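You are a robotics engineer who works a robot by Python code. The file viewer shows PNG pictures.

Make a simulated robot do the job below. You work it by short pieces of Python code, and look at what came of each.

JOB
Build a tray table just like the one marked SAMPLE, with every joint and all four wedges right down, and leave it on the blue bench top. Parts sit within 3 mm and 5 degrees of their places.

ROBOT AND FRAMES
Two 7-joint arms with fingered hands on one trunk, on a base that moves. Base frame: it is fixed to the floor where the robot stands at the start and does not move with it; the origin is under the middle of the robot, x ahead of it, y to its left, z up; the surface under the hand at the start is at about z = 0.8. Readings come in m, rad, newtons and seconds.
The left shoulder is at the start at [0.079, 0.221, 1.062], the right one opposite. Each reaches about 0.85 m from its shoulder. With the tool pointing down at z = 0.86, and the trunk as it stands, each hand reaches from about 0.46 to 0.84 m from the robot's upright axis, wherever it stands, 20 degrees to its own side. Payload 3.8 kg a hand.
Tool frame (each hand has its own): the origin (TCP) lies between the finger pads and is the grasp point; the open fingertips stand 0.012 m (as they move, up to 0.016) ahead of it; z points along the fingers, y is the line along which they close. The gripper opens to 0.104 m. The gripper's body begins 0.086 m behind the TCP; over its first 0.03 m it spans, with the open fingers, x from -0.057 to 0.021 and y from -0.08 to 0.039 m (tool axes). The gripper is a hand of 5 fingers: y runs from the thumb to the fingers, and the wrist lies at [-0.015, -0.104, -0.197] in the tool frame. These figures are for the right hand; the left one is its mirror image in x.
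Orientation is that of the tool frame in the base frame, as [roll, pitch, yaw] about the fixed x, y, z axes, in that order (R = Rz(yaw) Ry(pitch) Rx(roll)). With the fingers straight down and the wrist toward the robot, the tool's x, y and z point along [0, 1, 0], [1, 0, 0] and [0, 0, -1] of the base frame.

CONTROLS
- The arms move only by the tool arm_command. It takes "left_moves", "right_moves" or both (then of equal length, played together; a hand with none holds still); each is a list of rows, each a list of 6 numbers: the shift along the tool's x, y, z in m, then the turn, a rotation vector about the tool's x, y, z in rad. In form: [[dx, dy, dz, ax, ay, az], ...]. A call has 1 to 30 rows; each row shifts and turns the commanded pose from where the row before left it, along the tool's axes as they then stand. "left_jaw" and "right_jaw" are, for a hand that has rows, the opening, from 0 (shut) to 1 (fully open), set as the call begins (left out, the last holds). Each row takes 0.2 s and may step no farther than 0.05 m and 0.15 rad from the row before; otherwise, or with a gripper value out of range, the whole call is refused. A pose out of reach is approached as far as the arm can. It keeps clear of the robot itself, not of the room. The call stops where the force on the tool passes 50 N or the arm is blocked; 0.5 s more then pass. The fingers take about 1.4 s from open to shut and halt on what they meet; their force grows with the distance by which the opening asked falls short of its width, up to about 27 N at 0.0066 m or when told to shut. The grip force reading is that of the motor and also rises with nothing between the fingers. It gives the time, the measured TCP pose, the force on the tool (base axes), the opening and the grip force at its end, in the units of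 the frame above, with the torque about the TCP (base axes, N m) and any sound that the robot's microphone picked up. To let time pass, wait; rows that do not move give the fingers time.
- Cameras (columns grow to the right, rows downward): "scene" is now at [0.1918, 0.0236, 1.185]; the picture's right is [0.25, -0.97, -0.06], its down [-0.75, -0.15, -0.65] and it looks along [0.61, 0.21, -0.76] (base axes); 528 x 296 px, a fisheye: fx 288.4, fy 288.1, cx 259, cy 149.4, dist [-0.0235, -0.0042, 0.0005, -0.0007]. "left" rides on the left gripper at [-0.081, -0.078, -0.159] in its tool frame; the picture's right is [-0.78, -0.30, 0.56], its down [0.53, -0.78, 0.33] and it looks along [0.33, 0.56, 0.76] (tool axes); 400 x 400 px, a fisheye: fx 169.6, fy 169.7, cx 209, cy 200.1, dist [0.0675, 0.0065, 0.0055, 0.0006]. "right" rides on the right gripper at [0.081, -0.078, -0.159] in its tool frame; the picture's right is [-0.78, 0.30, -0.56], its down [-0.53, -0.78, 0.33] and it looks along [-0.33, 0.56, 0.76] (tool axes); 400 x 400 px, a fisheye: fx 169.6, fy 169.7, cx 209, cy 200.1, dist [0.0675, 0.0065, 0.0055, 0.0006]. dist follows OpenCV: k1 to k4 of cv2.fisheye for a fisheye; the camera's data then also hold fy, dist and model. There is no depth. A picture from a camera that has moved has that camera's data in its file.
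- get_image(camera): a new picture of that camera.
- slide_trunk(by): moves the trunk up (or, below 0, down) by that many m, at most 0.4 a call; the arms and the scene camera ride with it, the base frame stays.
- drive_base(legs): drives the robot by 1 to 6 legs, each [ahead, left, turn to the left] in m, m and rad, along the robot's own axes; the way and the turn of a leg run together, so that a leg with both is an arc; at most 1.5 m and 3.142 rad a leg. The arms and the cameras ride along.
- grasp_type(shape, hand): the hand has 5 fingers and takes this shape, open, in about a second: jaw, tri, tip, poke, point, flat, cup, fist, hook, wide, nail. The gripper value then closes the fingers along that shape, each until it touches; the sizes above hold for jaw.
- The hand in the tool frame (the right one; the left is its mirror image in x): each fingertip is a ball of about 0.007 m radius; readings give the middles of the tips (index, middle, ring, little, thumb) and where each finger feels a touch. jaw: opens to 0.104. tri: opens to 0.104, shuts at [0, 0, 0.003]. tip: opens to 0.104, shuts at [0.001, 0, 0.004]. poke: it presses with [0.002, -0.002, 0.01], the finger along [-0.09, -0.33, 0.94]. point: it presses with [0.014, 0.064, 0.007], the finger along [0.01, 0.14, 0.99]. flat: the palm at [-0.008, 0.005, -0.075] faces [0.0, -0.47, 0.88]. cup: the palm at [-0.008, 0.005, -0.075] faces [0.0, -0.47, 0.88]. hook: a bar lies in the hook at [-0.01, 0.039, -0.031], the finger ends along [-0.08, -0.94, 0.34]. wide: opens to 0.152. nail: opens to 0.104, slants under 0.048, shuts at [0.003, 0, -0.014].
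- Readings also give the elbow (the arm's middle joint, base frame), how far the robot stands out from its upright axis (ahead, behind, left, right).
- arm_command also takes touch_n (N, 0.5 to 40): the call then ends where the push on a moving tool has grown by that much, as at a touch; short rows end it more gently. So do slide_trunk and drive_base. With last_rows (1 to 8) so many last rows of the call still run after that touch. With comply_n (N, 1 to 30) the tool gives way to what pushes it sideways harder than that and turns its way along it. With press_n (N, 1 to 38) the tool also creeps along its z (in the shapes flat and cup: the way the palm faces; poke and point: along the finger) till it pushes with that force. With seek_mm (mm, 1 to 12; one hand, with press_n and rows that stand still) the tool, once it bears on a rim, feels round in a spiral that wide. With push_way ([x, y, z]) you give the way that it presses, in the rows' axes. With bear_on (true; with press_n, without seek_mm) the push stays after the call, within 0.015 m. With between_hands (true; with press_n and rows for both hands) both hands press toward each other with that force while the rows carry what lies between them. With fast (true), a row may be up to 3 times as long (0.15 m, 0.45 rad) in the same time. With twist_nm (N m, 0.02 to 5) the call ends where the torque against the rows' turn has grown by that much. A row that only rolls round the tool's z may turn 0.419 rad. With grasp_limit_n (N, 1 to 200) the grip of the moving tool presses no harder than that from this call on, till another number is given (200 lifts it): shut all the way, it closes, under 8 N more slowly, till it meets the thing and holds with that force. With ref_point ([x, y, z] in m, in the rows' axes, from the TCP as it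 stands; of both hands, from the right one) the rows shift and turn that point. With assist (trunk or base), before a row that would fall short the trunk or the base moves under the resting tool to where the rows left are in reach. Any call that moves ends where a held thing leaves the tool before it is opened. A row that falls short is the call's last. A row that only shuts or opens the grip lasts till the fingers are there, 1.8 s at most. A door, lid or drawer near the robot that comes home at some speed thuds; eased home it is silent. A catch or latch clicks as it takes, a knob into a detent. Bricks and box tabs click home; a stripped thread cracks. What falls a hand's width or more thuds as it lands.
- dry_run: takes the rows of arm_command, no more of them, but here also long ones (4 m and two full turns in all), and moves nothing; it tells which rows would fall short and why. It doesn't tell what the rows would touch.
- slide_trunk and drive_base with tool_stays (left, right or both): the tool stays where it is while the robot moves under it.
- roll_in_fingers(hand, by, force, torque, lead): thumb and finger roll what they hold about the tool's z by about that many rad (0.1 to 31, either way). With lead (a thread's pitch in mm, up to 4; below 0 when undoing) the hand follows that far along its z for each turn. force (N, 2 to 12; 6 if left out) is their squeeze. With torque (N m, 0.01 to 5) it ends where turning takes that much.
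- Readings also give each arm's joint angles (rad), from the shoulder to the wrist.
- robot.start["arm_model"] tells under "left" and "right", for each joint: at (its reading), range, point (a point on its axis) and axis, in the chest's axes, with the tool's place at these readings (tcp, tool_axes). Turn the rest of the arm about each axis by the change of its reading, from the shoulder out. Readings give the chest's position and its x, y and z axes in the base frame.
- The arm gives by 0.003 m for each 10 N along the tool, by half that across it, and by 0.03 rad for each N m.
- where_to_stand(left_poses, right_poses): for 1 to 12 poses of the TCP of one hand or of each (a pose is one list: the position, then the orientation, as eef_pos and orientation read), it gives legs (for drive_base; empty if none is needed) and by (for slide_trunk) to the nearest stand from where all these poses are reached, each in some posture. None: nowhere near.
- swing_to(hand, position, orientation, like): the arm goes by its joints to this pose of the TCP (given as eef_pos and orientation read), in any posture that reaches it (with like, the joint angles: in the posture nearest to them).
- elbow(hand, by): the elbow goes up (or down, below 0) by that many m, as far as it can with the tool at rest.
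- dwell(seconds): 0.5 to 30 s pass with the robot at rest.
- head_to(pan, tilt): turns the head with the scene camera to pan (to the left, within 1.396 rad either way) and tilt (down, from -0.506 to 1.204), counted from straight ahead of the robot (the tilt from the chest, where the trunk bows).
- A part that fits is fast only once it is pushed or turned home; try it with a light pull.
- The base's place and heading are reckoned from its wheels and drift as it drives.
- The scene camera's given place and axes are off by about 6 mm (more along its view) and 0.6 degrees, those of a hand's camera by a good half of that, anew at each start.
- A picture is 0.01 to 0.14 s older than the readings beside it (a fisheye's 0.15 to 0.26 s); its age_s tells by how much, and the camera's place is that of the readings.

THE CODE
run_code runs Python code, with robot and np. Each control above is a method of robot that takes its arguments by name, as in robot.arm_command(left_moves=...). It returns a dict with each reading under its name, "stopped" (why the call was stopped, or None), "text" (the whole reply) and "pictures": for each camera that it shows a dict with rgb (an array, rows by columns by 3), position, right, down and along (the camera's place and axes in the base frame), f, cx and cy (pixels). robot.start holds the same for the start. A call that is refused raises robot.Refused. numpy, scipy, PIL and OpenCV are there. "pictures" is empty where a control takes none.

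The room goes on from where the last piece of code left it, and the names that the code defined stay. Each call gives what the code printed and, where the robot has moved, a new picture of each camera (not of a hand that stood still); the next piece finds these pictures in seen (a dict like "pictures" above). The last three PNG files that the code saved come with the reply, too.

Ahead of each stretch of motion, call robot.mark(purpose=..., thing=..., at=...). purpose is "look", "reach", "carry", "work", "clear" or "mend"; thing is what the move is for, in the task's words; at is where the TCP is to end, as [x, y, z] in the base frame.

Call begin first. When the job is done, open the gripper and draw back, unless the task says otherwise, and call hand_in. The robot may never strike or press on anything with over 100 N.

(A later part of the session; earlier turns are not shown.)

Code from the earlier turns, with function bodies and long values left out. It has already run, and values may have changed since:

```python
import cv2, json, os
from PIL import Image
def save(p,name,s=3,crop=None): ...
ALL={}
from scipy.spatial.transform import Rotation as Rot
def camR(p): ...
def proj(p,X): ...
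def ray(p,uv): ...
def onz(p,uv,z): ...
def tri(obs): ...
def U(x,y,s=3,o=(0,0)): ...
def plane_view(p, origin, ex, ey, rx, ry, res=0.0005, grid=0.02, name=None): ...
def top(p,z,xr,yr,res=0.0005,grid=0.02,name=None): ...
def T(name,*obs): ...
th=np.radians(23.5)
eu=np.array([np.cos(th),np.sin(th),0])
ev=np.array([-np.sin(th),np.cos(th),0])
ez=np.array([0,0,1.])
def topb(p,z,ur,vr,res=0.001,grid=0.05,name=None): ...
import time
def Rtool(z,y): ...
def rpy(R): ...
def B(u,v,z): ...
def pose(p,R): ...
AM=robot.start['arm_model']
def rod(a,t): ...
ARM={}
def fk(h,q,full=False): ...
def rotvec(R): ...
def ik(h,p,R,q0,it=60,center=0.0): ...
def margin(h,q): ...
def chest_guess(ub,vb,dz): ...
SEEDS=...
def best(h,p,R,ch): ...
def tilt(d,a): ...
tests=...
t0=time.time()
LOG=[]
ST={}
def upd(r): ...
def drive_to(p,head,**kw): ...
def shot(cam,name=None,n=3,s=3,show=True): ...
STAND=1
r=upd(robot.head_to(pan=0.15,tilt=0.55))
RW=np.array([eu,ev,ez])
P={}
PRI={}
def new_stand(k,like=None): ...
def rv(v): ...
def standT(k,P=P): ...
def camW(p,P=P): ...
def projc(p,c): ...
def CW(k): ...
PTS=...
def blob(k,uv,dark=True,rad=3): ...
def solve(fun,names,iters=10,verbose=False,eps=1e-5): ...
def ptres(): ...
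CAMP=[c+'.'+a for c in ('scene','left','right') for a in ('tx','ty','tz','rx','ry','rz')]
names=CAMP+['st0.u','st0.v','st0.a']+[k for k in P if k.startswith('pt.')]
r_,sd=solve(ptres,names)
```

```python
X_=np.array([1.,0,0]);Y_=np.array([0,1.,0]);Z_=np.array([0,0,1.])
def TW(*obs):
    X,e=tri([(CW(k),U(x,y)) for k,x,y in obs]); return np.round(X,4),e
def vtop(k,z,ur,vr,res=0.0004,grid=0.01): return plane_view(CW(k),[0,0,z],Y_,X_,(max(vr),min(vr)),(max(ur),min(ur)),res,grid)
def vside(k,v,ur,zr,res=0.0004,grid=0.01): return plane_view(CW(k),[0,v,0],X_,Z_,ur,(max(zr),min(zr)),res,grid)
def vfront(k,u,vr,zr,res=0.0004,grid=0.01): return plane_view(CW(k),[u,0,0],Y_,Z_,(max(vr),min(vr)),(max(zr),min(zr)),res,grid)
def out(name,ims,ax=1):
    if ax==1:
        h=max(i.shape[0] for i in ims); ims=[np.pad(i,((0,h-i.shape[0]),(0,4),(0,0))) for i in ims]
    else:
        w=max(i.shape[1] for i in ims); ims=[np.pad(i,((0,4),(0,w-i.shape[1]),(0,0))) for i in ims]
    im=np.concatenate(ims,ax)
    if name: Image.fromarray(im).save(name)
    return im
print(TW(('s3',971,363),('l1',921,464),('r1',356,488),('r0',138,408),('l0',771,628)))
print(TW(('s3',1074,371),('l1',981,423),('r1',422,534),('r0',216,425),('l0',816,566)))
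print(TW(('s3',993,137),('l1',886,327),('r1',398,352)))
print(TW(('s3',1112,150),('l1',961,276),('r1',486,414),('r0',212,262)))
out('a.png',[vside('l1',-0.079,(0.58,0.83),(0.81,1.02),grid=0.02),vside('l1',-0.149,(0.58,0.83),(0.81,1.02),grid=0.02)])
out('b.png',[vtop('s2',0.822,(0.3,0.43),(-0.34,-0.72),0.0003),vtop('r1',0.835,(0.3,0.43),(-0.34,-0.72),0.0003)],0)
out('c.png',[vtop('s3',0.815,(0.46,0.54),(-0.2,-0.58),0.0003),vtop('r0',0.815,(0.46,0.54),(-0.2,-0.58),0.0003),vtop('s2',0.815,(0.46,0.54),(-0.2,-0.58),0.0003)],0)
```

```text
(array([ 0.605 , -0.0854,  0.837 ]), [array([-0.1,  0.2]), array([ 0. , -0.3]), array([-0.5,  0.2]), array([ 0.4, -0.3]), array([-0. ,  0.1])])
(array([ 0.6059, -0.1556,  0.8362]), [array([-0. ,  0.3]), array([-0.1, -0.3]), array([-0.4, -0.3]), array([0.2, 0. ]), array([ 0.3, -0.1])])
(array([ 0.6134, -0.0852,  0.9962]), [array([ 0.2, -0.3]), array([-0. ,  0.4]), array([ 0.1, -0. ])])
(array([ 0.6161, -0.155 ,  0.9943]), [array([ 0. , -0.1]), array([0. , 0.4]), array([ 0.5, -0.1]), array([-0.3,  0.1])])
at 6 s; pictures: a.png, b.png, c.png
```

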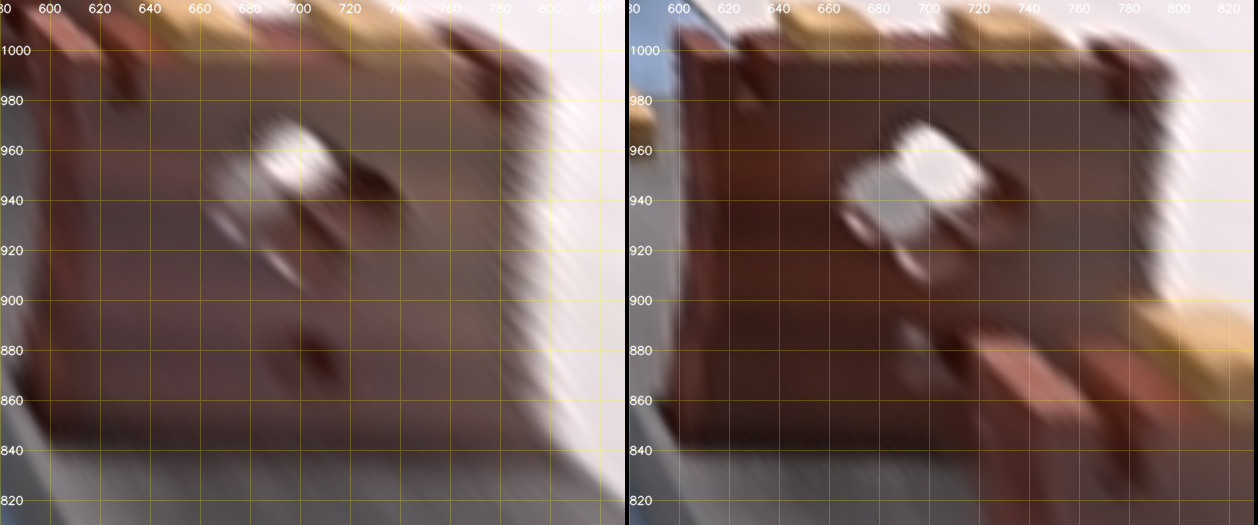

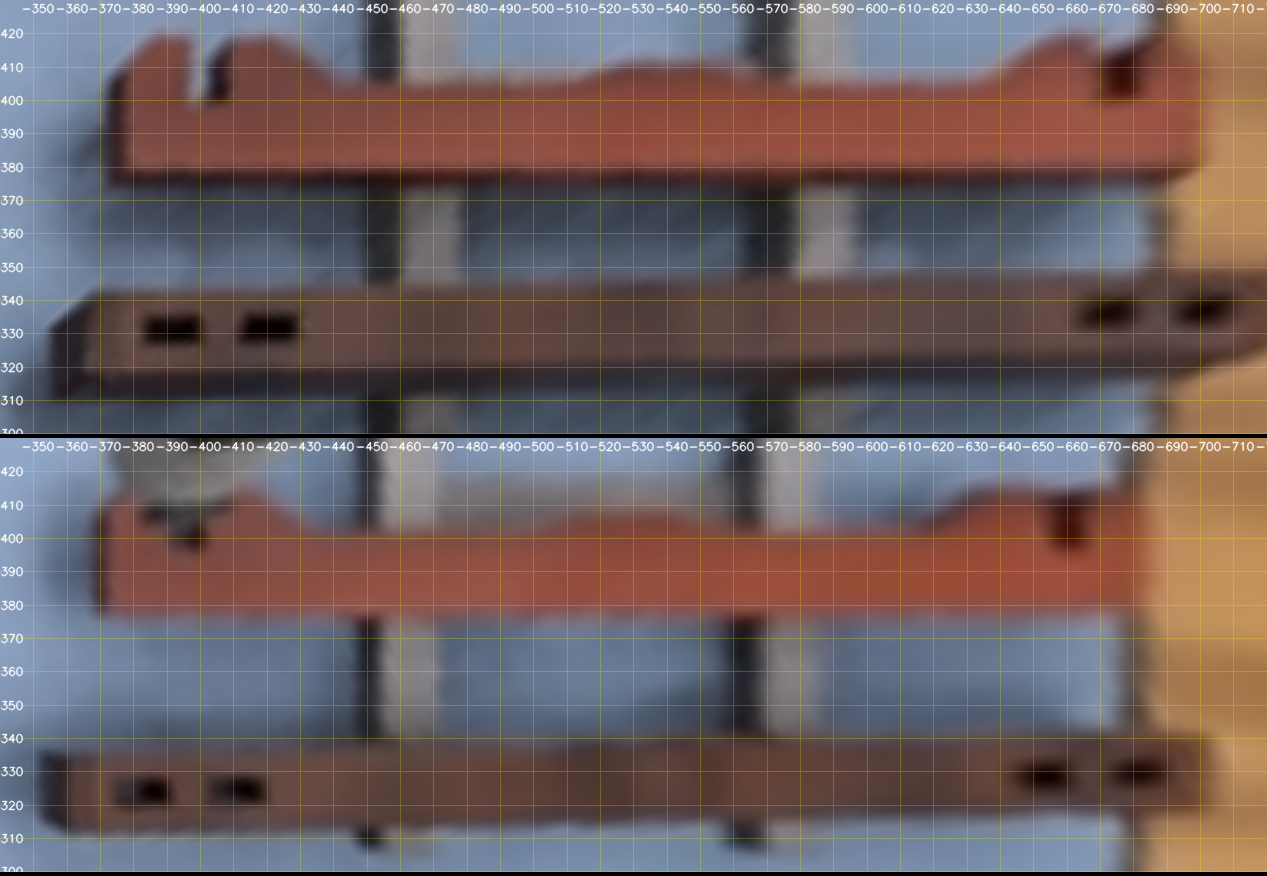

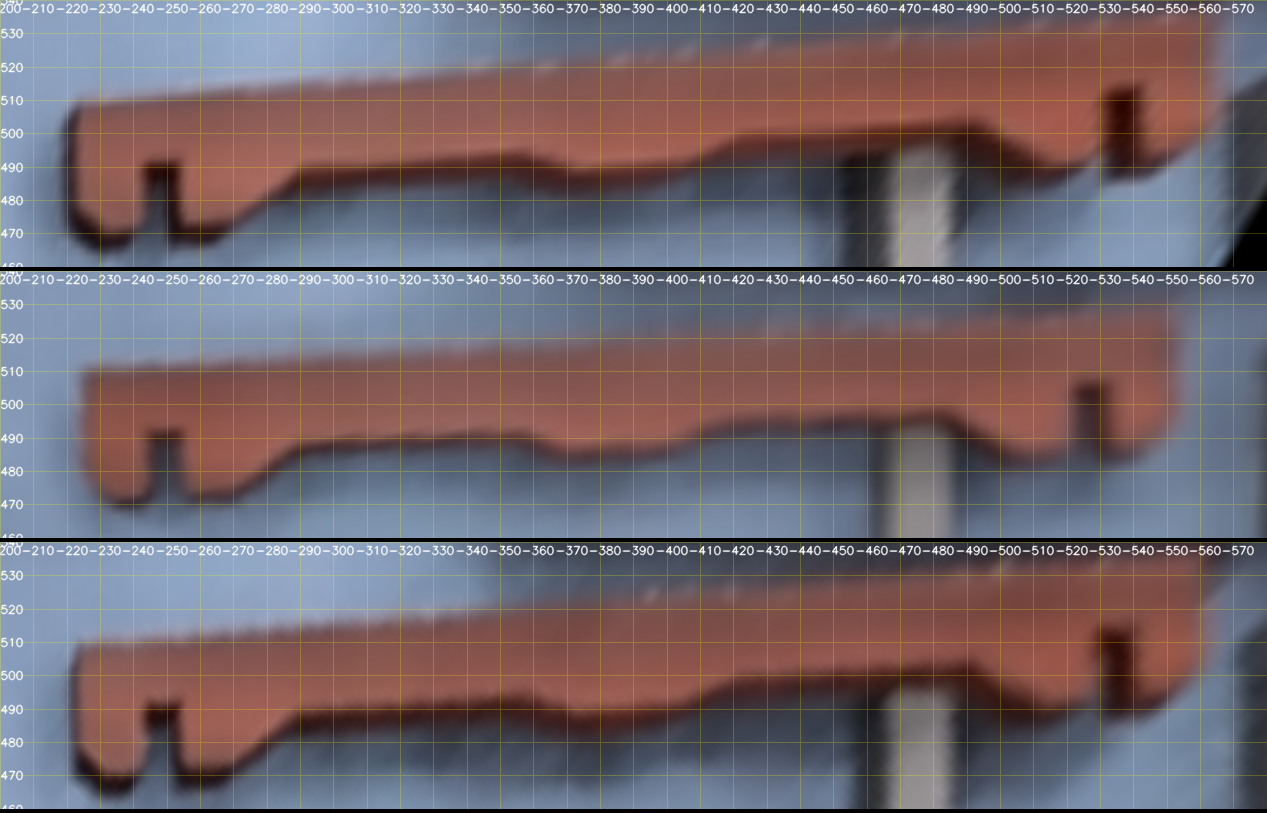

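```python
def setp(n,v,s=None):
    P[n]=float(v)
    if s: PRI[n]=(float(v),s)
def rect(cx,cy,a,b): return np.array([[cx-a/2,cy-b/2],[cx+a/2,cy-b/2],[cx+a/2,cy+b/2],[cx-a/2,cy+b/2]])
def mir(h): h=np.array(h); return np.vstack([h,h[::-1]*[-1,1]])
def rrect(a,b,r,n=4):
    o=[]
    for i,(sx,sy) in enumerate([(1,1),(-1,1),(-1,-1),(1,-1)]):
        for t in np.linspace(0,np.pi/2,n+1)+i*np.pi/2: o.append([sx*(a/2-r)+r*np.cos(t),sy*(b/2-r)+r*np.sin(t)])
    return np.array(o)
# prism = (loops, axes(a,b,extrude), lo, hi)
def m_foot(P):
    d=lambda k:P['foot.'+k]
    return [([rect(0,0,d('L'),d('W')),rect(d('c'),0,d('ml'),d('mw')),rect(-d('c'),0,d('ml'),d('mw'))],(0,1,2),0,d('H'))]
def m_panel(P):  # z=0 at the top shoulder
    d=lambda k:P['panel.'+k];H=d('H');bc=P['foot.c'];tc=d('tc');tl=d('tl')/2;bl=d('bl')/2;nc=d('nc');nw=d('nw')/2
    half=[(bc-bl,-H),(bc-bl,-H-d('bh')),(bc+bl,-H-d('bh')),(bc+bl,-H),(d('w0'),-H),(d('w1'),-H*0.75),(d('w2'),-H*0.5),(d('w3'),-H*0.25),(d('w4'),0),(nc+nw,0),(nc+nw,-d('nd')),(nc-nw,-d('nd')),(nc-nw,0),(tc+tl,0),(tc+tl,d('th')),(tc-tl,d('th')),(tc-tl,0)]
    return [([mir(half),rect(0,-d('hz'),d('hw'),d('hh'))],(0,2,1),-d('T')/2,d('T')/2)]
def m_str(P):  # centre origin
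    d=lambda k:P['str.'+k];s=P['S']/2
    return [([rect(0,0,d('W'),d('L'))]+[rect(0,a*(s+b*d('ho')),d('hw'),d('hl')) for a in(1,-1) for b in(1,-1)],(0,1,2),-d('H')/2,d('H')/2)]
def m_apron(P): # z=0 at straight top edge, long axis y
    d=lambda k:P['apr.'+k];s=P['S']/2;nw=d('nw')/2;H=d('H');L=d('L')/2
    half=[(0.016,-d('h2')),(0.032,-d('h1')),(s-0.040,-d('h1')),(s-0.018,-H),(s-nw-0.002,-H),(s-nw,-H+0.003),(s-nw,-d('nz')),(s+nw,-d('nz')),(s+nw,-H+0.003),(s+nw+0.002,-H),(L-0.008,-H),(L,-H+0.010),(L,0)]
    return [([mir(half)],(1,2,0),-d('T')/2,d('T')/2)]
def m_tray(P): # z=0 at underside
    d=lambda k:P['tray.'+k];s=P['S']/2;o=rrect(d('W'),d('L'),d('r'))
    return [([o]+[rect(a*P['panel.tc'],b*s,d('ml'),d('mw')) for a in(1,-1) for b in(1,-1)],(0,1,2),0,d('T')),
            ([o,rrect(d('W')-2*d('rw'),d('L')-2*d('rw'),d('r')-d('rw'))],(0,1,2),d('T'),d('T')+d('rh'))]
def m_box(n): return lambda P:[([rect(0,0,P[n+'.A'],P[n+'.B'])],(0,1,2),0,P[n+'.H'])]
MOD={'foot':m_foot,'panel':m_panel,'str':m_str,'apr':m_apron,'tray':m_tray,'rack':m_box('rack'),'sbox':m_box('sbox'),'bench':m_box('bench'),'whead':m_box('whead')}
for n,v in {'S':0.27,'foot.L':0.22,'foot.W':0.028,'foot.H':0.022,'foot.c':0.055,'foot.ml':0.031,'foot.mw':0.011,
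 'panel.H':0.165,'panel.T':0.010,'panel.tc':0.035,'panel.tl':0.03,'panel.bl':0.03,'panel.bh':0.015,'panel.th':0.013,'panel.nc':0.073,'panel.nw':0.009,'panel.nd':0.02,'panel.w0':0.098,'panel.w1':0.091,'panel.w2':0.088,'panel.w3':0.090,'panel.w4':0.095,'panel.hz':0.12,'panel.hw':0.024,'panel.hh':0.024,
 'str.W':0.022,'str.H':0.022,'str.L':0.344,'str.ho':0.014,'str.hw':0.009,'str.hl':0.017,
 'apr.H':0.04,'apr.L':0.314,'apr.T':0.008,'apr.nw':0.011,'apr.nz':0.02,'apr.h1':0.025,'apr.h2':0.030,
 'tray.W':0.25,'tray.L':0.36,'tray.r':0.03,'tray.T':0.014,'tray.rw':0.009,'tray.rh':0.007,'tray.ml':0.031,'tray.mw':0.011,
 'rack.A':0.217,'rack.B':0.185,'rack.H':0.035,'sbox.A':0.245,'sbox.B':0.32,'sbox.H':0.17,'bench.A':0.55,'bench.B':1.10,'bench.H':0.02,'whead.A':0.016,'whead.B':0.014,'whead.H':0.022}.items(): setp(n,v,0.01 if v>0.1 else 0.003)
INST={}
def inst(name,model,pos,R=np.eye(3),frame='W',sp=0.01,sr=0.1,on=None):
    INST[name]=dict(model=model,R0=np.array(R),frame=frame,on=on)
    sp=np.ones(3)*sp;sr=np.ones(3)*sr
    for i,a in enumerate('xyz'): setp(name+'.'+a,pos[i],sp[i]); setp(name+'.r'+a,0,sr[i])
def PN(*names): return [n+'.'+a for n in names for a in ('x','y','z','rx','ry','rz')]
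def PN3(*names): return [n+'.'+a for n in names for a in ('x','y','rz')]
def DN(*ms): return [k for k in P for m in ms if k.startswith(m+'.')]
def tcpW(st,h,stand,P=P):
    Rs,ts=standT(stand,P); return Rs@Rot.from_euler('xyz',st[h+'_orientation']).as_matrix(), Rs@np.array(st[h+'_eef_pos'])+ts
def ipose(name,p=None,P=P):
    I=INST[name];R=rv([P[name+'.rx'],P[name+'.ry'],P[name+'.rz']])@I['R0'];t=np.array([P[name+'.x'],P[name+'.y'],P[name+'.z']])
    if I['on']: t=t+[0,0,P[I['on']]]
    f=I['frame']
    if f=='W': return R,t
    if f in('left','right'):
        if p is None: Rh,t_=tcpW(ST,f,STAND,P)
        else:
            Rh,t_=tcpW(p['st'],f,p['stand'],P)
            n=p.get('own')
            if n and p['cam']==f: Rh=rv([P[n+'.rx'],P[n+'.ry'],P[n+'.rz']])@Rh
    else: Rh,t_=ipose(f,p,P)
    return Rh@R,Rh@t+t_
def verts(model,P=P):
    V=[]
    for loops,ax,lo,hi in MOD[model](P):
        for L in loops:
            for e in (lo,hi):
                v=np.zeros((len(L),3));v[:,ax[0]]=L[:,0];v[:,ax[1]]=L[:,1];v[:,ax[2]]=e;V.append(v)
    return np.vstack(V)
def edges(model):
    E=[];o=0
    for loops,ax,lo,hi in MOD[model](P):
        for L in loops:
            n=len(L)
            for i in range(n):
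                j=(i+1)%n;E+=[(o+i,o+j),(o+n+i,o+n+j)]
                a=L[i]-L[i-1];b=L[j]-L[i]
                if a@b/(np.linalg.norm(a)*np.linalg.norm(b)+1e-12)<0.8:E.append((o+i,o+n+i))
            o+=2*n
    return np.array(E)
def occl(model,Xl,Cl):
    hit=np.zeros(len(Xl),bool);D=Cl-Xl;dist=np.linalg.norm(D,axis=1);t0=0.0006/dist
    for loops,ax,lo,hi in MOD[model](P):
        A=np.vstack(loops);Bv=np.vstack([np.roll(L,-1,0) for L in loops]);o=Xl[:,list(ax)];d=D[:,list(ax)]
        def inside(q):
            c=(A[None,:,1]>q[:,None,1])!=(Bv[None,:,1]>q[:,None,1])
            x=A[None,:,0]+(q[:,None,1]-A[None,:,1])*(Bv-A)[None,:,0]/((Bv-A)[None,:,1]+1e-15)
            return (c&(q[:,None,0]<x)).sum(1)%2==1
        for e in(lo,hi):
            t=(e-o[:,2])/(d[:,2]+1e-15);hit|=(t>t0)&(t<1)&inside(o[:,:2]+t[:,None]*d[:,:2])
        s=Bv-A;den=d[:,None,0]*s[None,:,1]-d[:,None,1]*s[None,:,0]+1e-18;w=A[None]-o[:,None,:2]
        t=(w[...,0]*s[None,:,1]-w[...,1]*s[None,:,0])/den;u=(w[...,0]*d[:,None,1]-w[...,1]*d[:,None,0])/den
        z=o[:,None,2]+t*d[:,None,2]
        hit|=((t>t0[:,None])&(t<1)&(u>=0)&(u<=1)&(z>lo)&(z<hi)).any(1)
    return hit
HM={}
for c,poly in {'right':[(545,870),(560,820),(630,775),(690,690),(770,640),(690,620),(635,585),(640,540),(700,510),(790,495),(870,520),(1030,690),(1200,680),(1200,1200),(1000,1110),(905,960),(905,910),(815,790),(690,835),(630,865),(580,880)],
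 'left':[(712,868),(715,835),(680,775),(620,720),(570,650),(520,625),(590,610),(630,580),(615,540),(490,495),(400,545),(265,675),(160,675),(0,700),(0,1200),(620,1200),(470,1040),(370,1000),(395,880),(470,780),(560,820),(640,855)]}.items():
    m=np.zeros((400,400),np.uint8);cv2.fillPoly(m,[np.round(np.array(poly)/3).astype(np.int32)],1);HM[c]=m
def valid(p,uv):
    h,w=p['rgb'].shape[:2];ok=(uv[:,0]>3)&(uv[:,0]<w-4)&(uv[:,1]>3)&(uv[:,1]<h-4)
    iu=np.clip(np.round(uv).astype(int),0,[w-1,h-1])
    if p['cam']!='scene':
        ok&=np.hypot(uv[:,0]-p['cx'],uv[:,1]-p['cy'])<203
        if not p.get('nohm'): ok&=HM[p['cam']][iu[:,1],iu[:,0]]==0
    if 'mask' in p: ok&=p['mask'][iu[:,1],iu[:,0]]==0
    return ok
def addmask(k,*polys,s=3,o=(0,0)):
    p=ALL[k];m=p.setdefault('mask',np.zeros(p['rgb'].shape[:2],np.uint8))
    for poly in polys: cv2.fillPoly(m,[np.round(np.array(poly)/s+o).astype(np.int32)],1)
def samples(k,names,occ=(),step=1.5):
    p=ALL[k];Rc,tc=camW(p);out=[]
    poses={n:ipose(n,p) for n in list(names)+list(occ)}
    for n in names:
        m=INST[n]['model'];V=verts(m);E=edges(m);R,t=poses[n];Vw=V@R.T+t
        mid=(Vw[E[:,0]]+Vw[E[:,1]])/2
        uv=projc(p,(Vw-tc)@Rc);ln=np.linalg.norm(uv[E[:,0]]-uv[E[:,1]],axis=1)
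        st=step*(3 if m in('bench','sbox') else 1)
        I=[];Tt=[]
        for e,l in enumerate(ln):
            if l<2.5: continue
            c=max(1,int((l-2.4)/st)); I+=[e]*c; Tt+=list((1.2+(np.arange(c)+0.5)*(l-2.4)/c)/l)
        if not I: continue
        I=E[np.array(I)];Tt=np.array(Tt);X=Vw[I[:,0]]*(1-Tt[:,None])+Vw[I[:,1]]*Tt[:,None]
        uv=projc(p,(X-tc)@Rc);ok=valid(p,uv);I,Tt,X,uv=I[ok],Tt[ok],X[ok],uv[ok]
        if not len(X): continue
        hid=np.zeros(len(X),bool)
        for o,(Ro,to) in poses.items():
            if INST[o]['model']=='bench' and o!=n: continue
            hid|=occl(INST[o]['model'],(X-to)@Ro,((tc-to)@Ro)[None])
        ok=~hid;I,Tt,X,uv=I[ok],Tt[ok],X[ok],uv[ok]
        if not len(X): continue
        d=Vw[I[:,1]]-Vw[I[:,0]];tg=projc(p,(X+1e-3*d-tc)@Rc)-uv;tg/=np.linalg.norm(tg,axis=1)[:,None]+1e-12
        out.append(dict(k=k,n=n,I=I,T=Tt,uv=uv,tg=tg,nr=tg[:,::-1]*[1,-1]))
    return out
def measure(k,names,occ=(),rng=2.0,minsep=2.2,thr=5):
    S=samples(k,names,occ);p=ALL[k];im=p['rgb'].astype(np.float32)
    if not S: return []
    auv=np.vstack([s['uv'] for s in S]);atg=np.vstack([s['tg'] for s in S])
    off=np.arange(-rng-1,rng+1.01,0.125)
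    for s in S:
        prof=0
        for a in(-0.8,0,0.8):
            q=(s['uv'][:,None]+off[None,:,None]*s['nr'][:,None]+a*s['tg'][:,None]).astype(np.float32)
            prof=prof+cv2.remap(im,q[...,0],q[...,1],cv2.INTER_CUBIC)/3
        g=prof[:,8:]-prof[:,:-8];o=off[4:-4]
        g=np.sqrt((g**2).sum(2)/3)
        pk=np.zeros_like(g,bool);pk[:,1:-1]=(g[:,1:-1]>=g[:,2:])&(g[:,1:-1]>g[:,:-2])
        sc=np.where(pk,g*np.exp(-0.5*(o/(0.7*rng))**2),0);j=sc.argmax(1);ii=np.arange(len(j));gm=g[ii,j]
        w=np.clip(g-0.6*gm[:,None],0,None)*(np.abs(o[None]-o[j][:,None])<=1.0)
        dd=(w*o).sum(1)/(w.sum(1)+1e-9)
        D=auv[None]-s['uv'][:,None];dn=np.abs((D*s['nr'][:,None]).sum(2));dt=np.abs((D*s['tg'][:,None]).sum(2));par=np.abs(s['tg']@atg.T)>0.8
        near=(par&(dt<1.3)&(dn>0.35)&(dn<minsep)).any(1)
        ok=(sc.max(1)>0)&(gm>thr)&~near
        s['m']=s['uv']+dd[:,None]*s['nr'];s['w']=np.clip(gm/20,0.3,1)
        for key in('I','T','uv','tg','nr','m','w'): s[key]=s[key][ok]
    return [s for s in S if len(s['T'])]
def eres(SS,sig=0.35):
    cams={};Vs={};ps={};out=[]
    for s in SS:
        k=s['k'];p=ALL[k];n=s['n'];m=INST[n]['model']
        if k not in cams:cams[k]=camW(p)
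        if m not in Vs:Vs[m]=verts(m)
        key=n if INST[n]['frame']=='W' else (n,k)
        if key not in ps: R,t=ipose(n,p);ps[key]=Vs[m]@R.T+t
        Vw=ps[key];Rc,tc=cams[k]
        X=Vw[s['I'][:,0]]*(1-s['T'][:,None])+Vw[s['I'][:,1]]*s['T'][:,None]
        out.append(((projc(p,(X-tc)@Rc)-s['m'])*s['nr']).sum(1)*s['w']/sig)
    return np.concatenate(out)
def fit(views,names,rngs=(3,2,1.5),extra=None,iters=3,quiet=False,**kw):
    for rng in rngs:
        SS=[s for k,v in views.items() for s in measure(k,v[0],v[1],rng,**kw)]
        r_,sd=solve((lambda:np.r_[eres(SS),extra()]) if extra else (lambda:eres(SS)),names,iters)
    e=eres(SS)*0.35
    if not quiet: print('n',len(e),'mad px %.3f'%np.median(np.abs(e)))
    global LASTSS; LASTSS=SS
    return sd
def overlay(k,names,occ=(),s=4,crop=None,pad=8,meas=False):
    p=ALL[k];S=samples(k,names,occ,step=0.9)
    if crop is None:
        a=np.vstack([x['uv'] for x in S]);h,w=p['rgb'].shape[:2];crop=(max(0,int(a[:,0].min())-pad),max(0,int(a[:,1].min())-pad),min(w,int(a[:,0].max())+pad),min(h,int(a[:,1].max())+pad))
    im=cv2.resize(np.ascontiguousarray(p['rgb'][crop[1]:crop[3],crop[0]:crop[2]]),None,fx=s,fy=s,interpolation=cv2.INTER_CUBIC)
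    for x in S:
        for q in x['uv']:
            q=(q-crop[:2]+0.5)*s-0.5
            if 0<=q[0]<im.shape[1]-1 and 0<=q[1]<im.shape[0]-1: im[int(round(q[1])),int(round(q[0]))]=(0,255,0) ; 
            if s>=4 and 0<=q[0]<im.shape[1]-2 and 0<=q[1]<im.shape[0]-2: im[int(q[1]):int(q[1])+2,int(q[0]):int(q[0])+2]=(0,255,0)
    cv2.putText(im,'%s %d,%d x%d'%(k,crop[0],crop[1],s),(2,12),0,0.45,(255,255,0),1,cv2.LINE_AA)
    return im
def show(names,sd=None):
    print('  '.join('%s %.1f'%(n,P[n]*1000)+('(%.1f)'%(sd[n]*1000) if sd and n in sd else '') for n in names))
setp('zb',0.802,0.01)
Ry=lambda a:rod(Y_,a);Rz=lambda a:rod(Z_,a);Rx=lambda a:rod(X_,a)
inst('bench0','bench',(0.553,-0.158,-0.02),on='zb');inst('sbox0','sbox',(0.695,0.215,0),on='zb');inst('rack0','rack',(0.701,-0.161,0),on='zb')
inst('fA0','foot',(0.4375,0.1397,0),on='zb');inst('fB0','foot',(0.4147,0.3325,0),Rz(-0.107),on='zb')
inst('pL0','panel',(0.701,-0.085,0.995));inst('pR0','panel',(0.701,-0.155,0.995))
inst('str0','str',(0.326,-0.529,0.825),Rz(0.015));inst('tray0','tray',(0.685,-0.522,0.817))
inst('a2_0','apr',(0.378,-0.531,0.82),Ry(-np.pi/2));inst('a1_0','apr',(0.515,-0.382,0.815),Rz(0.04)@Rx(-0.05)@Ry(np.pi/2))
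SC0=['bench0','sbox0','rack0','fA0','fB0','pL0','pR0','str0','tray0','a2_0','a1_0']
out('a.png',[overlay('s3',SC0,s=3,crop=(0,0,528,296))]);out('b.png',[overlay('r0',SC0,s=4,crop=(0,30,260,300))])
```

```text
at 6 s; pictures: a.png, b.png
```

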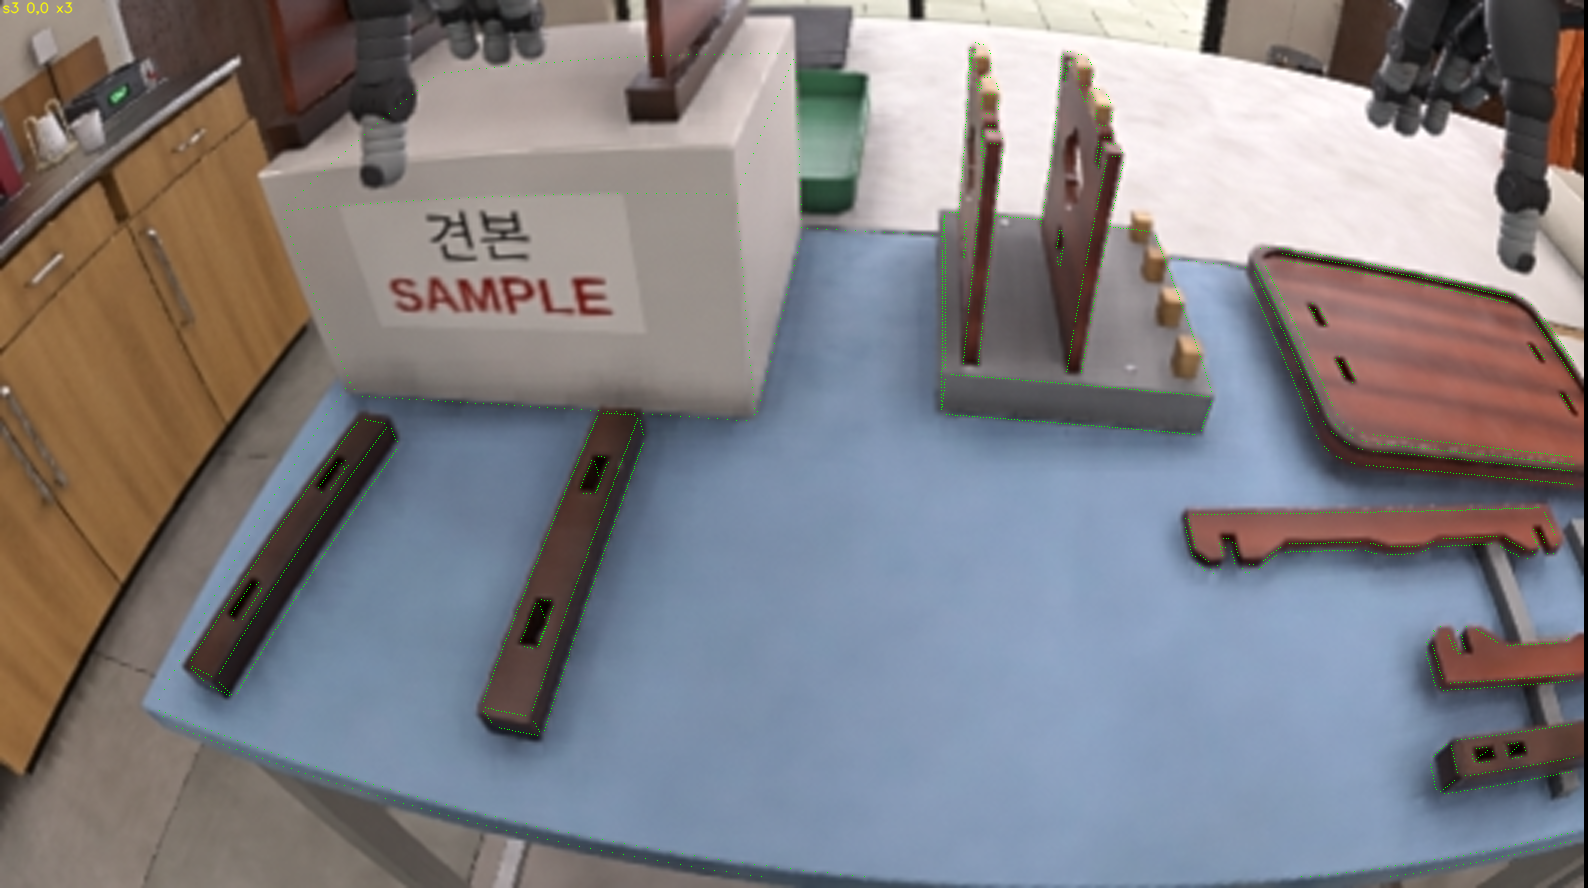

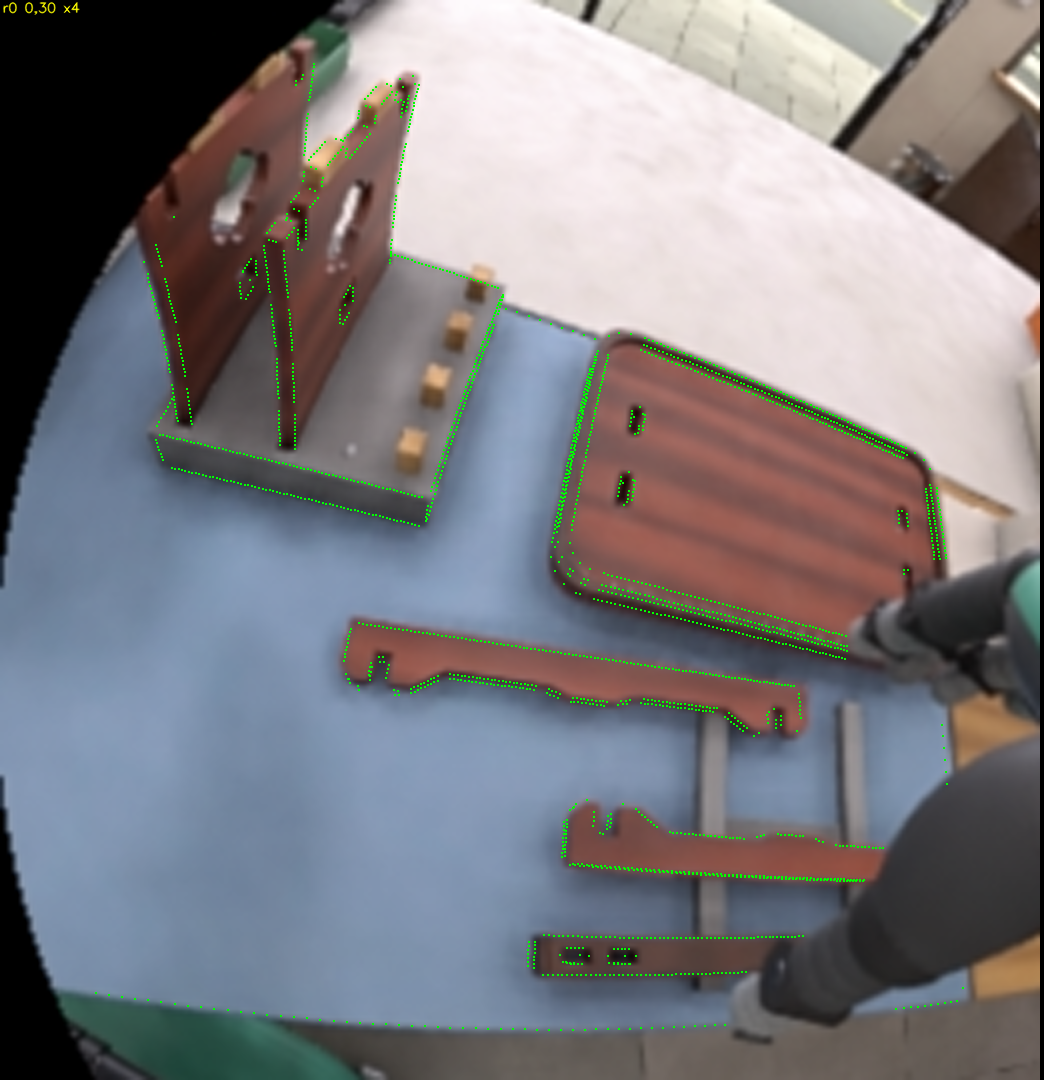

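```python
setp('sbox.H',0.2,0.01);setp('bench.B',1.098,0.01);setp('bench0.y',-0.166,0.01);setp('tray.W',0.256,0.01)
addmask('s1',[(0,0),(1170,0),(1170,150),(900,200),(1040,380),(1040,530),(940,530),(935,665),(865,665),(865,430),(650,230),(410,660),(380,800),(250,888),(0,888)])
addmask('s0',[(0,0),(80,0),(75,300),(20,470),(0,480)],[(465,0),(540,0),(535,85),(470,85)],[(1470,0),(1584,0),(1584,115),(1470,115)])
addmask('s3',[(340,0),(550,0),(550,70),(420,70),(415,195),(345,195)],[(1360,0),(1584,0),(1550,280),(1490,280),(1480,140),(1360,140)])
V0={k:(SC0,()) for k in ['s0','s1','s2','s3','l0','l1','r0','r1']}
DIMS=['S']+DN('foot','panel','str','apr','tray','rack','sbox','bench')
names=CAMP+['st0.u','st0.v','st0.a','zb']+DIMS+PN3('bench0','sbox0','rack0','fA0','fB0')+PN('pL0','pR0','str0','tray0','a2_0','a1_0')
t0=time.time()
sd=fit(V0,names,rngs=(3,2.5,2,1.5),iters=2)
print(time.time()-t0)
show(CAMP+['st0.u','st0.v','st0.a','zb'],sd);show(DIMS,sd)
for n in SC0: show(PN(n),sd)
out('a.png',[overlay('s3',SC0,s=4,crop=(140,0,528,296))])
```

```text
n 11182 mad px 0.124
39.495705366134644
scene.tx 2.7(0.1)  scene.ty -1.4(0.2)  scene.tz -2.4(0.3)  scene.rx 8.0(0.2)  scene.ry -4.2(0.2)  scene.rz 6.3(0.1)  left.tx -1.6(0.6)  left.ty 3.0(0.6)  left.tz -7.1(0.6)  left.rx 0.5(0.4)  left.ry 2.9(0.6)  left.rz -0.4(0.2)  right.tx -1.8(0.6)  right.ty 2.3(0.6)  right.tz 1.4(0.7)  right.rx -8.3(0.5)  right.ry -0.6(0.5)  right.rz 0.7(0.3)  st0.u -1.4(0.1)  st0.v -0.8(0.1)  st0.a 4.3(0.1)  zb 804.2(1.3)
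S 266.8(0.8)  foot.L 228.9(0.7)  foot.W 29.4(0.1)  foot.H 21.0(0.1)  foot.c 54.8(0.2)  foot.ml 30.4(0.3)  foot.mw 9.9(0.1)  panel.H 170.1(5.6)  panel.T 9.4(0.1)  panel.tc 35.2(0.2)  panel.tl 30.1(0.4)  panel.bl 30.0(3.0)  panel.bh 15.0(3.0)  panel.th 12.0(0.1)  panel.nc 72.2(0.3)  panel.nw 12.1(0.4)  panel.nd 20.7(0.6)  panel.w0 97.9(1.2)  panel.w1 91.1(0.8)  panel.w2 86.6(0.4)  panel.w3 89.1(0.4)  panel.w4 94.3(0.4)  panel.hz 119.2(0.7)  panel.hw 25.4(1.4)  panel.hh 20.9(1.1)  str.W 23.8(0.1)  str.H 17.3(0.2)  str.L 341.0(1.1)  str.ho 13.8(0.2)  str.hw 8.0(0.2)  str.hl 16.0(0.4)  apr.H 40.1(0.2)  apr.L 317.4(1.0)  apr.T 8.5(0.1)  apr.nw 10.7(0.2)  apr.nz 19.9(0.2)  apr.h1 26.0(0.1)  apr.h2 31.9(0.2)  tray.W 257.2(1.0)  tray.L 344.9(1.1)  tray.r 27.2(0.4)  tray.T 17.9(0.1)  tray.rw 7.9(0.1)  tray.rh 0.1(0.1)  tray.ml 36.1(0.7)  tray.mw 8.9(0.2)  rack.A 217.9(0.7)  rack.B 188.4(0.6)  rack.H 36.1(0.1)  sbox.A 250.5(0.9)  sbox.B 326.7(1.0)  sbox.H 195.7(0.6)  bench.A 550.1(1.7)  bench.B 1078.5(3.4)  bench.H 21.7(0.2)
bench0.x 548.8(1.4)  bench0.y -169.1(0.6)  bench0.z -20.0  bench0.rx 0.0  bench0.ry 0.0  bench0.rz -0.3(0.2)
sbox0.x 694.4(1.9)  sbox0.y 217.3(0.8)  sbox0.z 0.0  sbox0.rx 0.0  sbox0.ry 0.0  sbox0.rz 2.6(0.6)
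rack0.x 695.3(1.9)  rack0.y -160.0(0.4)  rack0.z 0.0  rack0.rx 0.0  rack0.ry 0.0  rack0.rz 0.2(0.6)
fA0.x 435.3(1.1)  fA0.y 138.3(0.6)  fA0.z 0.0  fA0.rx 0.0  fA0.ry 0.0  fA0.rz -5.0(0.6)
fB0.x 413.7(1.0)  fB0.y 333.2(1.2)  fB0.z 0.0  fB0.rx 0.0  fB0.ry 0.0  fB0.rz -0.6(0.8)
pL0.x 698.8(1.9)  pL0.y -86.2(0.2)  pL0.z 995.2(0.8)  pL0.rx 1.0(0.6)  pL0.ry 8.2(2.2)  pL0.rz 0.7(0.5)
pR0.x 698.6(1.9)  pR0.y -156.0(0.4)  pR0.z 995.2(0.8)  pR0.rx 2.5(0.7)  pR0.ry 8.8(1.9)  pR0.rz -0.2(0.6)
str0.x 322.1(0.8)  str0.y -525.9(1.4)  str0.z 831.5(1.3)  str0.rx -2.4(1.2)  str0.ry 80.5(6.8)  str0.rz 2.2(0.6)
tray0.x 675.4(1.8)  tray0.y -515.4(1.4)  tray0.z 820.9(1.3)  tray0.rx -13.7(1.0)  tray0.ry 19.0(1.4)  tray0.rz -9.7(1.0)
a2_0.x 372.2(0.9)  a2_0.y -531.8(1.5)  a2_0.z 825.0(1.3)  a2_0.rx 0.7(1.3)  a2_0.ry 23.3(6.6)  a2_0.rz -2.3(0.9)
a1_0.x 511.8(1.3)  a1_0.y -381.7(1.0)  a1_0.z 819.3(1.3)  a1_0.rx -9.4(1.3)  a1_0.ry 13.8(5.5)  a1_0.rz -13.2(1.1)
at 6 s; pictures: a.png
```

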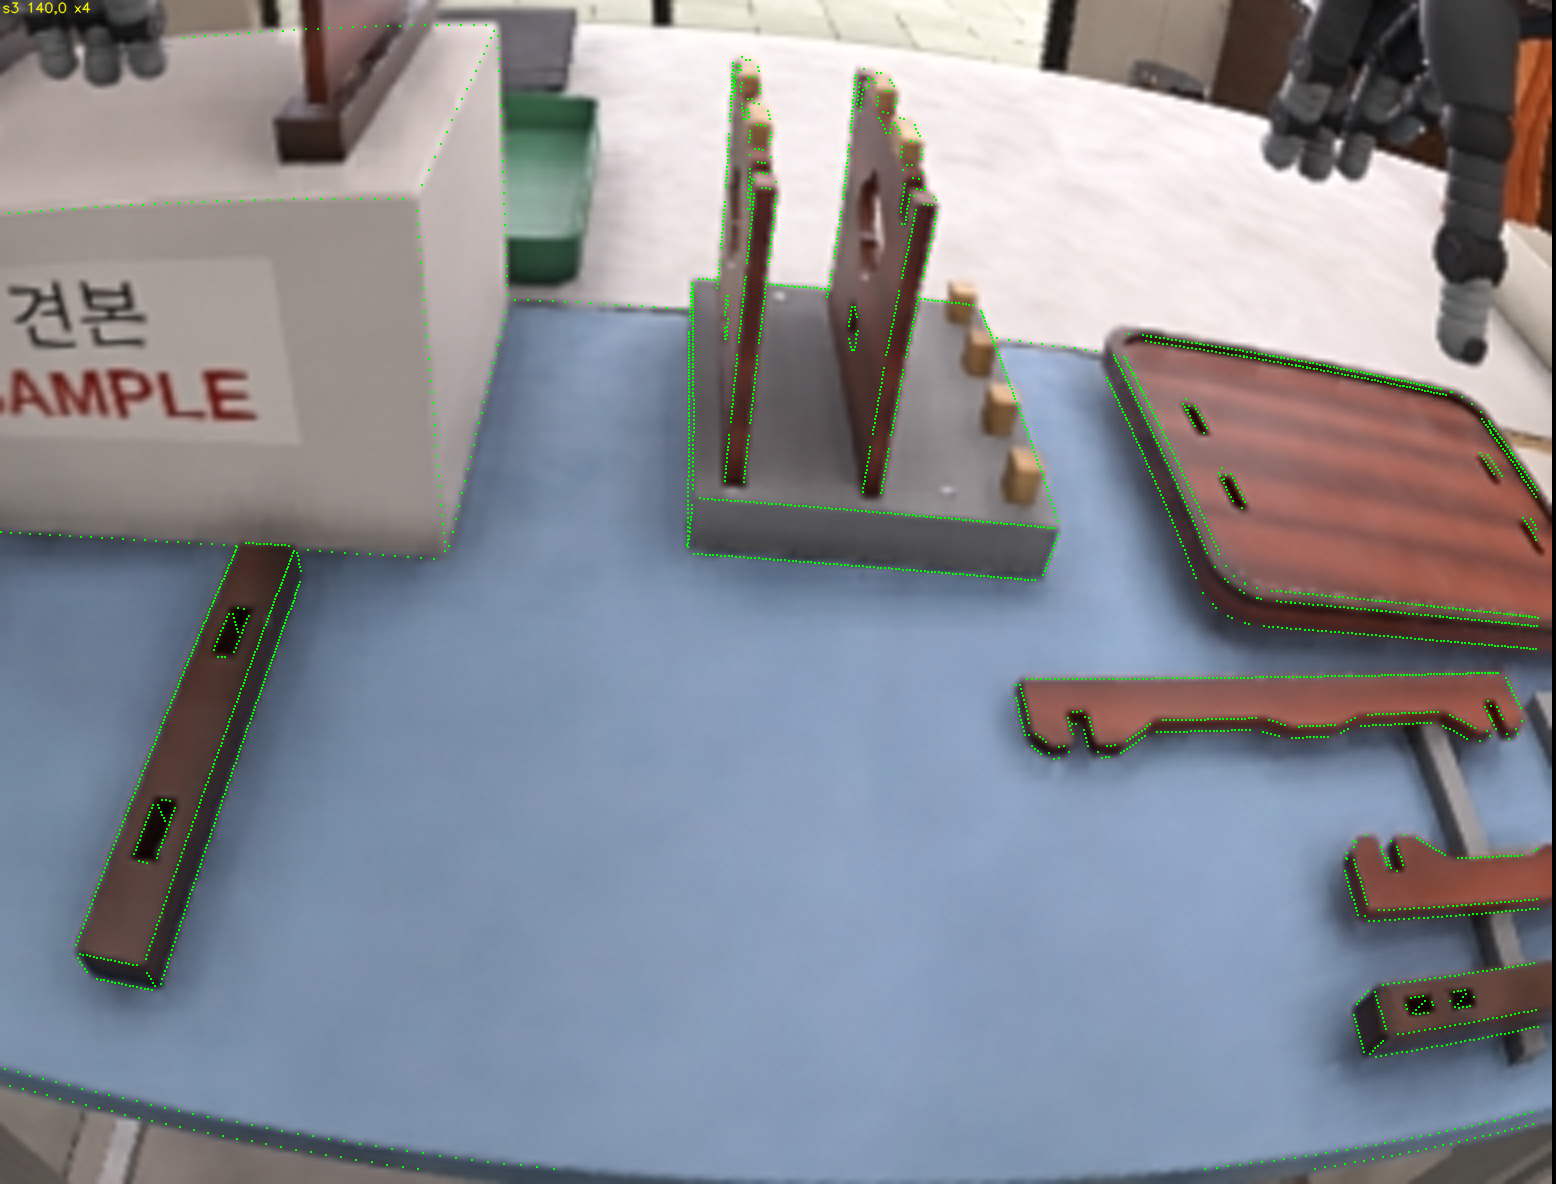

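```python
from scipy.spatial.transform import Slerp
def cur(h):
    R,t=tcpW(ST,h,STAND); return t,R
def toBase(p): Rs,ts=standT(STAND); return Rs.T@(np.asarray(p)-ts)
def mark(purpose,thing,p): robot.mark(purpose=purpose,thing=thing,at=[round(float(a),4) for a in toBase(p)])
def tl(d,a): return -Z_*np.cos(np.radians(a))+np.asarray(d,float)*np.sin(np.radians(a))
def dense(start,wps,smooth):
    pts=[start]+list(wps);ps=[np.array(start[0])];qs=[start[1]]
    for (p0,R0),(p1,R1) in zip(pts[:-1],pts[1:]):
        w=rotvec(R1@R0.T);n=max(2,int(np.ceil(max(np.linalg.norm(np.array(p1)-p0)/0.002,np.linalg.norm(w)/0.008))))
        for t in np.arange(1,n+1)/n: ps.append(np.array(p0)+t*(np.array(p1)-p0));qs.append(rv(w*t)@R0)
    ps=np.array(ps);qs=np.array(qs)
    if smooth and len(wps)>1:
        k=int(smooth/0.002);p2=ps.copy();q2=qs.copy()
        for i in range(len(ps)):
            m=min(k,i,len(ps)-1-i);p2[i]=ps[i-m:i+m+1].mean(0);u,s,vt=np.linalg.svd(qs[i-m:i+m+1].mean(0));q2[i]=u@vt
        ps,qs=p2,q2
    return ps,qs
def pathlen(d,step,rstep):
    ps,qs=d
    return np.r_[0,np.cumsum([max(np.linalg.norm(ps[i+1]-ps[i])/step,np.linalg.norm(rotvec(qs[i+1]@qs[i].T))/rstep) for i in range(len(ps)-1)])]
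def mkrows(d,s,n,ease):
    ps,qs=d;w=np.ones(n)
    if ease and n>=4: w[0]=0.6;w[-1]=0.45
    tt=np.r_[0,np.cumsum(w)]/w.sum()*s[-1];f=np.interp(tt,s+np.arange(len(s))*1e-9,np.arange(len(s)));f[-1]=len(s)-1
    po=[]
    for x in f:
        i=min(int(x),len(ps)-2);a=x-i;po.append((ps[i]*(1-a)+ps[i+1]*a,rv(a*rotvec(qs[i+1]@qs[i].T))@qs[i]))
    return [[float(x) for x in np.r_[R0.T@(p1-p0),rotvec(R0.T@R1)]] for (p0,R0),(p1,R1) in zip(po[:-1],po[1:])]
def plan(step=0.04,rstep=0.135,smooth=0.03,ease=True,n=None,**hs):
    D={h:dense(cur(h),w,smooth) for h,w in hs.items() if w is not None}
    L={h:pathlen(D[h],step,rstep) for h in D};m=max(s[-1] for s in L.values())
    if n is None:
        n=max(1,int(np.ceil(m)))
        if ease and n>=3: n=int(np.ceil(m+0.95))
    return {h+'_moves':mkrows(D[h],L[h],n,ease) for h in D}
def rep(r,hs=('left','right')):
    print('t',r['time'],'stopped:',r['stopped'])
    Rs,_=standT(STAND)
    for h in hs:
        p,R=cur(h);print(' ',h,np.round(p*1000,1),'z',np.round(R[:,2],3),'y',np.round(R[:,1],3),'F',np.round(Rs@ST[h+'_contact_force'],1),'T',np.round(Rs@ST[h+'_ft_torque'],2),'open',ST[h+'_opening'],'grip',ST[h+'_grip_force'],'q',np.round(ST[h+'_joint angles'],2))
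    known=('time','left_','right_','trunk travel','robot x','stands out','chest ','head pan')
    for l in r['text'].split('\n'):
        if l.strip() and (not l.startswith(known) or ('touch' in l.split(':')[0]) or ('mean' in l.split(':')[0])): print('  >',l)
def run(rows,quiet=False,**kw):
    n=len(list(rows.values())[0])
    for i in range(0,n,30):
        r=upd(robot.arm_command(**{k:v[i:i+30] for k,v in rows.items()},**kw))
        if r['stopped']: break
    if not quiet: rep(r,[k[:-6] for k in rows])
    return r
def dry(rows):
    n=len(list(rows.values())[0]); print('rows',n,robot.dry_run(**{k:v[:30] for k,v in rows.items()})['text'])
RP=Rtool(tl(X_,25),Y_)
gR=np.array([0.700,-0.1565,0.979])
Rf=Rz(-0.107)@Rtool(-Z_,-Y_)
rows=plan(right=[(gR+[-0.025,0,0.065],RP)],left=[(np.array([0.414,0.334,0.89]),Rf)])
dry(rows)
```

```text
rows 14 right hand would fall short: row 13, 14 (row 13: joint 2 at its end (1 is at the shoulder); short by 0.018 m and 0.122 rad; another posture of the arm reaches the last pose; with assist the robot looks for a place from which the rows are in reach)
left fingertips at the last pose, as now bent (base frame): [[0.258, 0.413, 0.889], [0.274, 0.417, 0.888], [0.291, 0.422, 0.892], [0.304, 0.429, 0.911], [0.228, 0.527, 0.89]]
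right fingertips at the last pose, as now bent (base frame): [[0.652, 0.179, 1.039], [0.666, 0.186, 1.045], [0.679, 0.192, 1.056], [0.685, 0.192, 1.08], [0.704, 0.074, 1.042]]
at 6 s; pictures: scene
```

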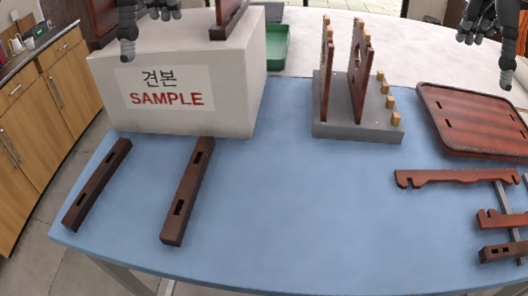

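```python
def chestW():
    Rs,ts=standT(STAND);Rc=np.array(ST['chest axes']).T;u,s,vt=np.linalg.svd(Rc);return Rs@np.array(ST['chest position'])+ts,Rs@u@vt
def fkW(h,q,ch=None):
    c,Rc=ch or chestW();p,R,Pj,A=fk(h,q,True);return Rc@p+c,Rc@R,Pj@Rc.T+c
def ikW(h,p,R,q0,center=0.5,ch=None):
    c,Rc=ch or chestW();return ik(h,Rc.T@(np.asarray(p)-c),Rc.T@R,q0,center=center)
def sols(h,p,R,ch=None):
    o=[]
    for s in SEEDS:
        q,e=ikW(h,p,R,s,ch=ch)
        if e<1e-3 and not any(np.abs(q-x).max()<0.15 for x in o): o.append(q)
    return o
for nm,p in (('pre',gR+[-0.025,0,0.065]),('mid',np.array([0.60,-0.18,1.08])),('footA',np.array([0.435,0.138,1.0])),('footB',np.array([0.415,0.21,1.0])),('asm',np.array([0.415,-0.16,0.98]))):
    for q in sols('right',p,RP): print(nm,np.round(q,2),'elbow',np.round(fkW('right',q)[2][3],2))
q0=np.array(ST['right_joint angles']);q1=sols('right',np.array([0.60,-0.18,1.08]),RP)[0]
for t in np.linspace(0,1,7):
    p,R,Pj=fkW('right',q0+(q1-q0)*t);print(np.round(p,3),np.round(R[:,2],2),np.round(Pj[3],2))
```

```text
pre [ 1.92  0.39 -1.13  0.85  1.75 -1.36 -1.25] elbow [ 0.32 -0.36  1.1 ]
pre [ 1.89  0.38 -1.06  0.85 -1.46  1.38  1.9 ] elbow [ 0.32 -0.36  1.1 ]
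mid [ 1.89  0.65 -1.06  1.29  1.76 -1.42 -1.02] elbow [ 0.29 -0.43  1.1 ]
mid [-0.78  2.45  1.32  1.29  2.3  -1.12 -1.17] elbow [ 0.25 -0.44  1.18]
mid [ 1.9   0.65 -1.07  1.29 -1.37  1.41  2.12] elbow [ 0.29 -0.43  1.1 ]
footA [ 1.85  0.11 -1.25  1.66  1.27 -1.22 -0.15] elbow [ 0.33 -0.28  1.08]
footA [ 1.55 -0.04 -0.96  1.66 -2.16  1.49  2.86] elbow [ 0.32 -0.24  1.  ]
footB [ 1.96 -0.1  -1.35  1.46  1.3  -1.13 -0.08] elbow [ 0.32 -0.21  1.11]
footB [ 1.63 -0.23 -1.05  1.46 -2.19  1.42  2.92] elbow [ 0.32 -0.18  1.03]
asm [-0.35  2.04  0.88  2.25  2.08 -0.74 -0.77] elbow [ 0.14 -0.52  1.18]
asm [ 1.36  1.04 -0.72  2.25  1.61 -1.3  -0.58] elbow [ 0.2  -0.51  1.01]
asm [ 1.4   1.06 -0.77  2.25 -1.51  1.27  2.56] elbow [ 0.2  -0.52  1.02]
[ 0.457 -0.267  1.081] [-0. -0. -1.] [ 0.1  -0.49  1.25]
[ 0.462 -0.392  1.113] [ 0.09  0.08 -0.99] [ 0.05 -0.54  1.19]
[ 0.465 -0.463  1.092] [ 0.13  0.18 -0.98] [ 0.05 -0.56  1.11]
[ 0.495 -0.46   1.051] [ 0.14  0.25 -0.96] [ 0.09 -0.56  1.05]
[ 0.543 -0.393  1.03 ] [ 0.16  0.25 -0.96] [ 0.16 -0.54  1.02]
[ 0.583 -0.288  1.043] [ 0.24  0.15 -0.96] [ 0.24 -0.49  1.04]
[ 0.6  -0.18  1.08] [ 0.42  0.   -0.91] [ 0.29 -0.43  1.1 ]
at 6 s; pictures: none, as the robot has not moved
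```

```python
p0,R0=cur('right');pre=gR+[-0.025,0,0.065]
def d1(rows): print(len(list(rows.values())[0]),robot.dry_run(**rows)['text'].split('\n')[0][:200])
d1(plan(right=[(pre,RP)],n=26))
d1(plan(right=[(np.array([0.50,-0.25,1.06]),RP),(pre,RP)]))
d1(plan(right=[(np.array([0.48,-0.25,1.0]),RP),(np.array([0.56,-0.18,1.05]),RP),(pre,RP)]))
d1(plan(right=[(np.array([0.58,-0.2,1.06]),Rtool(tl(X_,30),X_+Z_)),(pre,RP)]))
d1(plan(right=[(np.array([0.48,-0.22,1.06]),Rtool(tl(X_,45),Y_)),(pre,RP)]))
```

```text
26 right hand would fall short: row 24, 25, 26 (row 24: joint 2 at its end (1 is at the shoulder); short by 0.01 m and 0.07 rad; another posture of the arm reaches the last pose; with assist the robot lo
18 right hand would fall short: row 17, 18 (row 17: joint 2 at its end (1 is at the shoulder); short by 0.015 m and 0.0 rad; another posture of the arm reaches the last pose; with assist the robot looks 
19 right hand would fall short: row 18, 19 (row 18: joint 2 at its end (1 is at the shoulder); short by 0.015 m and 0.0 rad; another posture of the arm reaches the last pose; with assist the robot looks 
17 right hand would fall short: row 16, 17 (row 16: joint 2 at its end (1 is at the shoulder); short by 0.008 m and 0.122 rad; another posture of the arm reaches the last pose; with assist the robot look
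19 right hand would fall short: row 18, 19 (row 18: joint 2 at its end (1 is at the shoulder); short by 0.007 m and 0.017 rad; another posture of the arm reaches the last pose; with assist the robot look
at 6 s; pictures: scene
```

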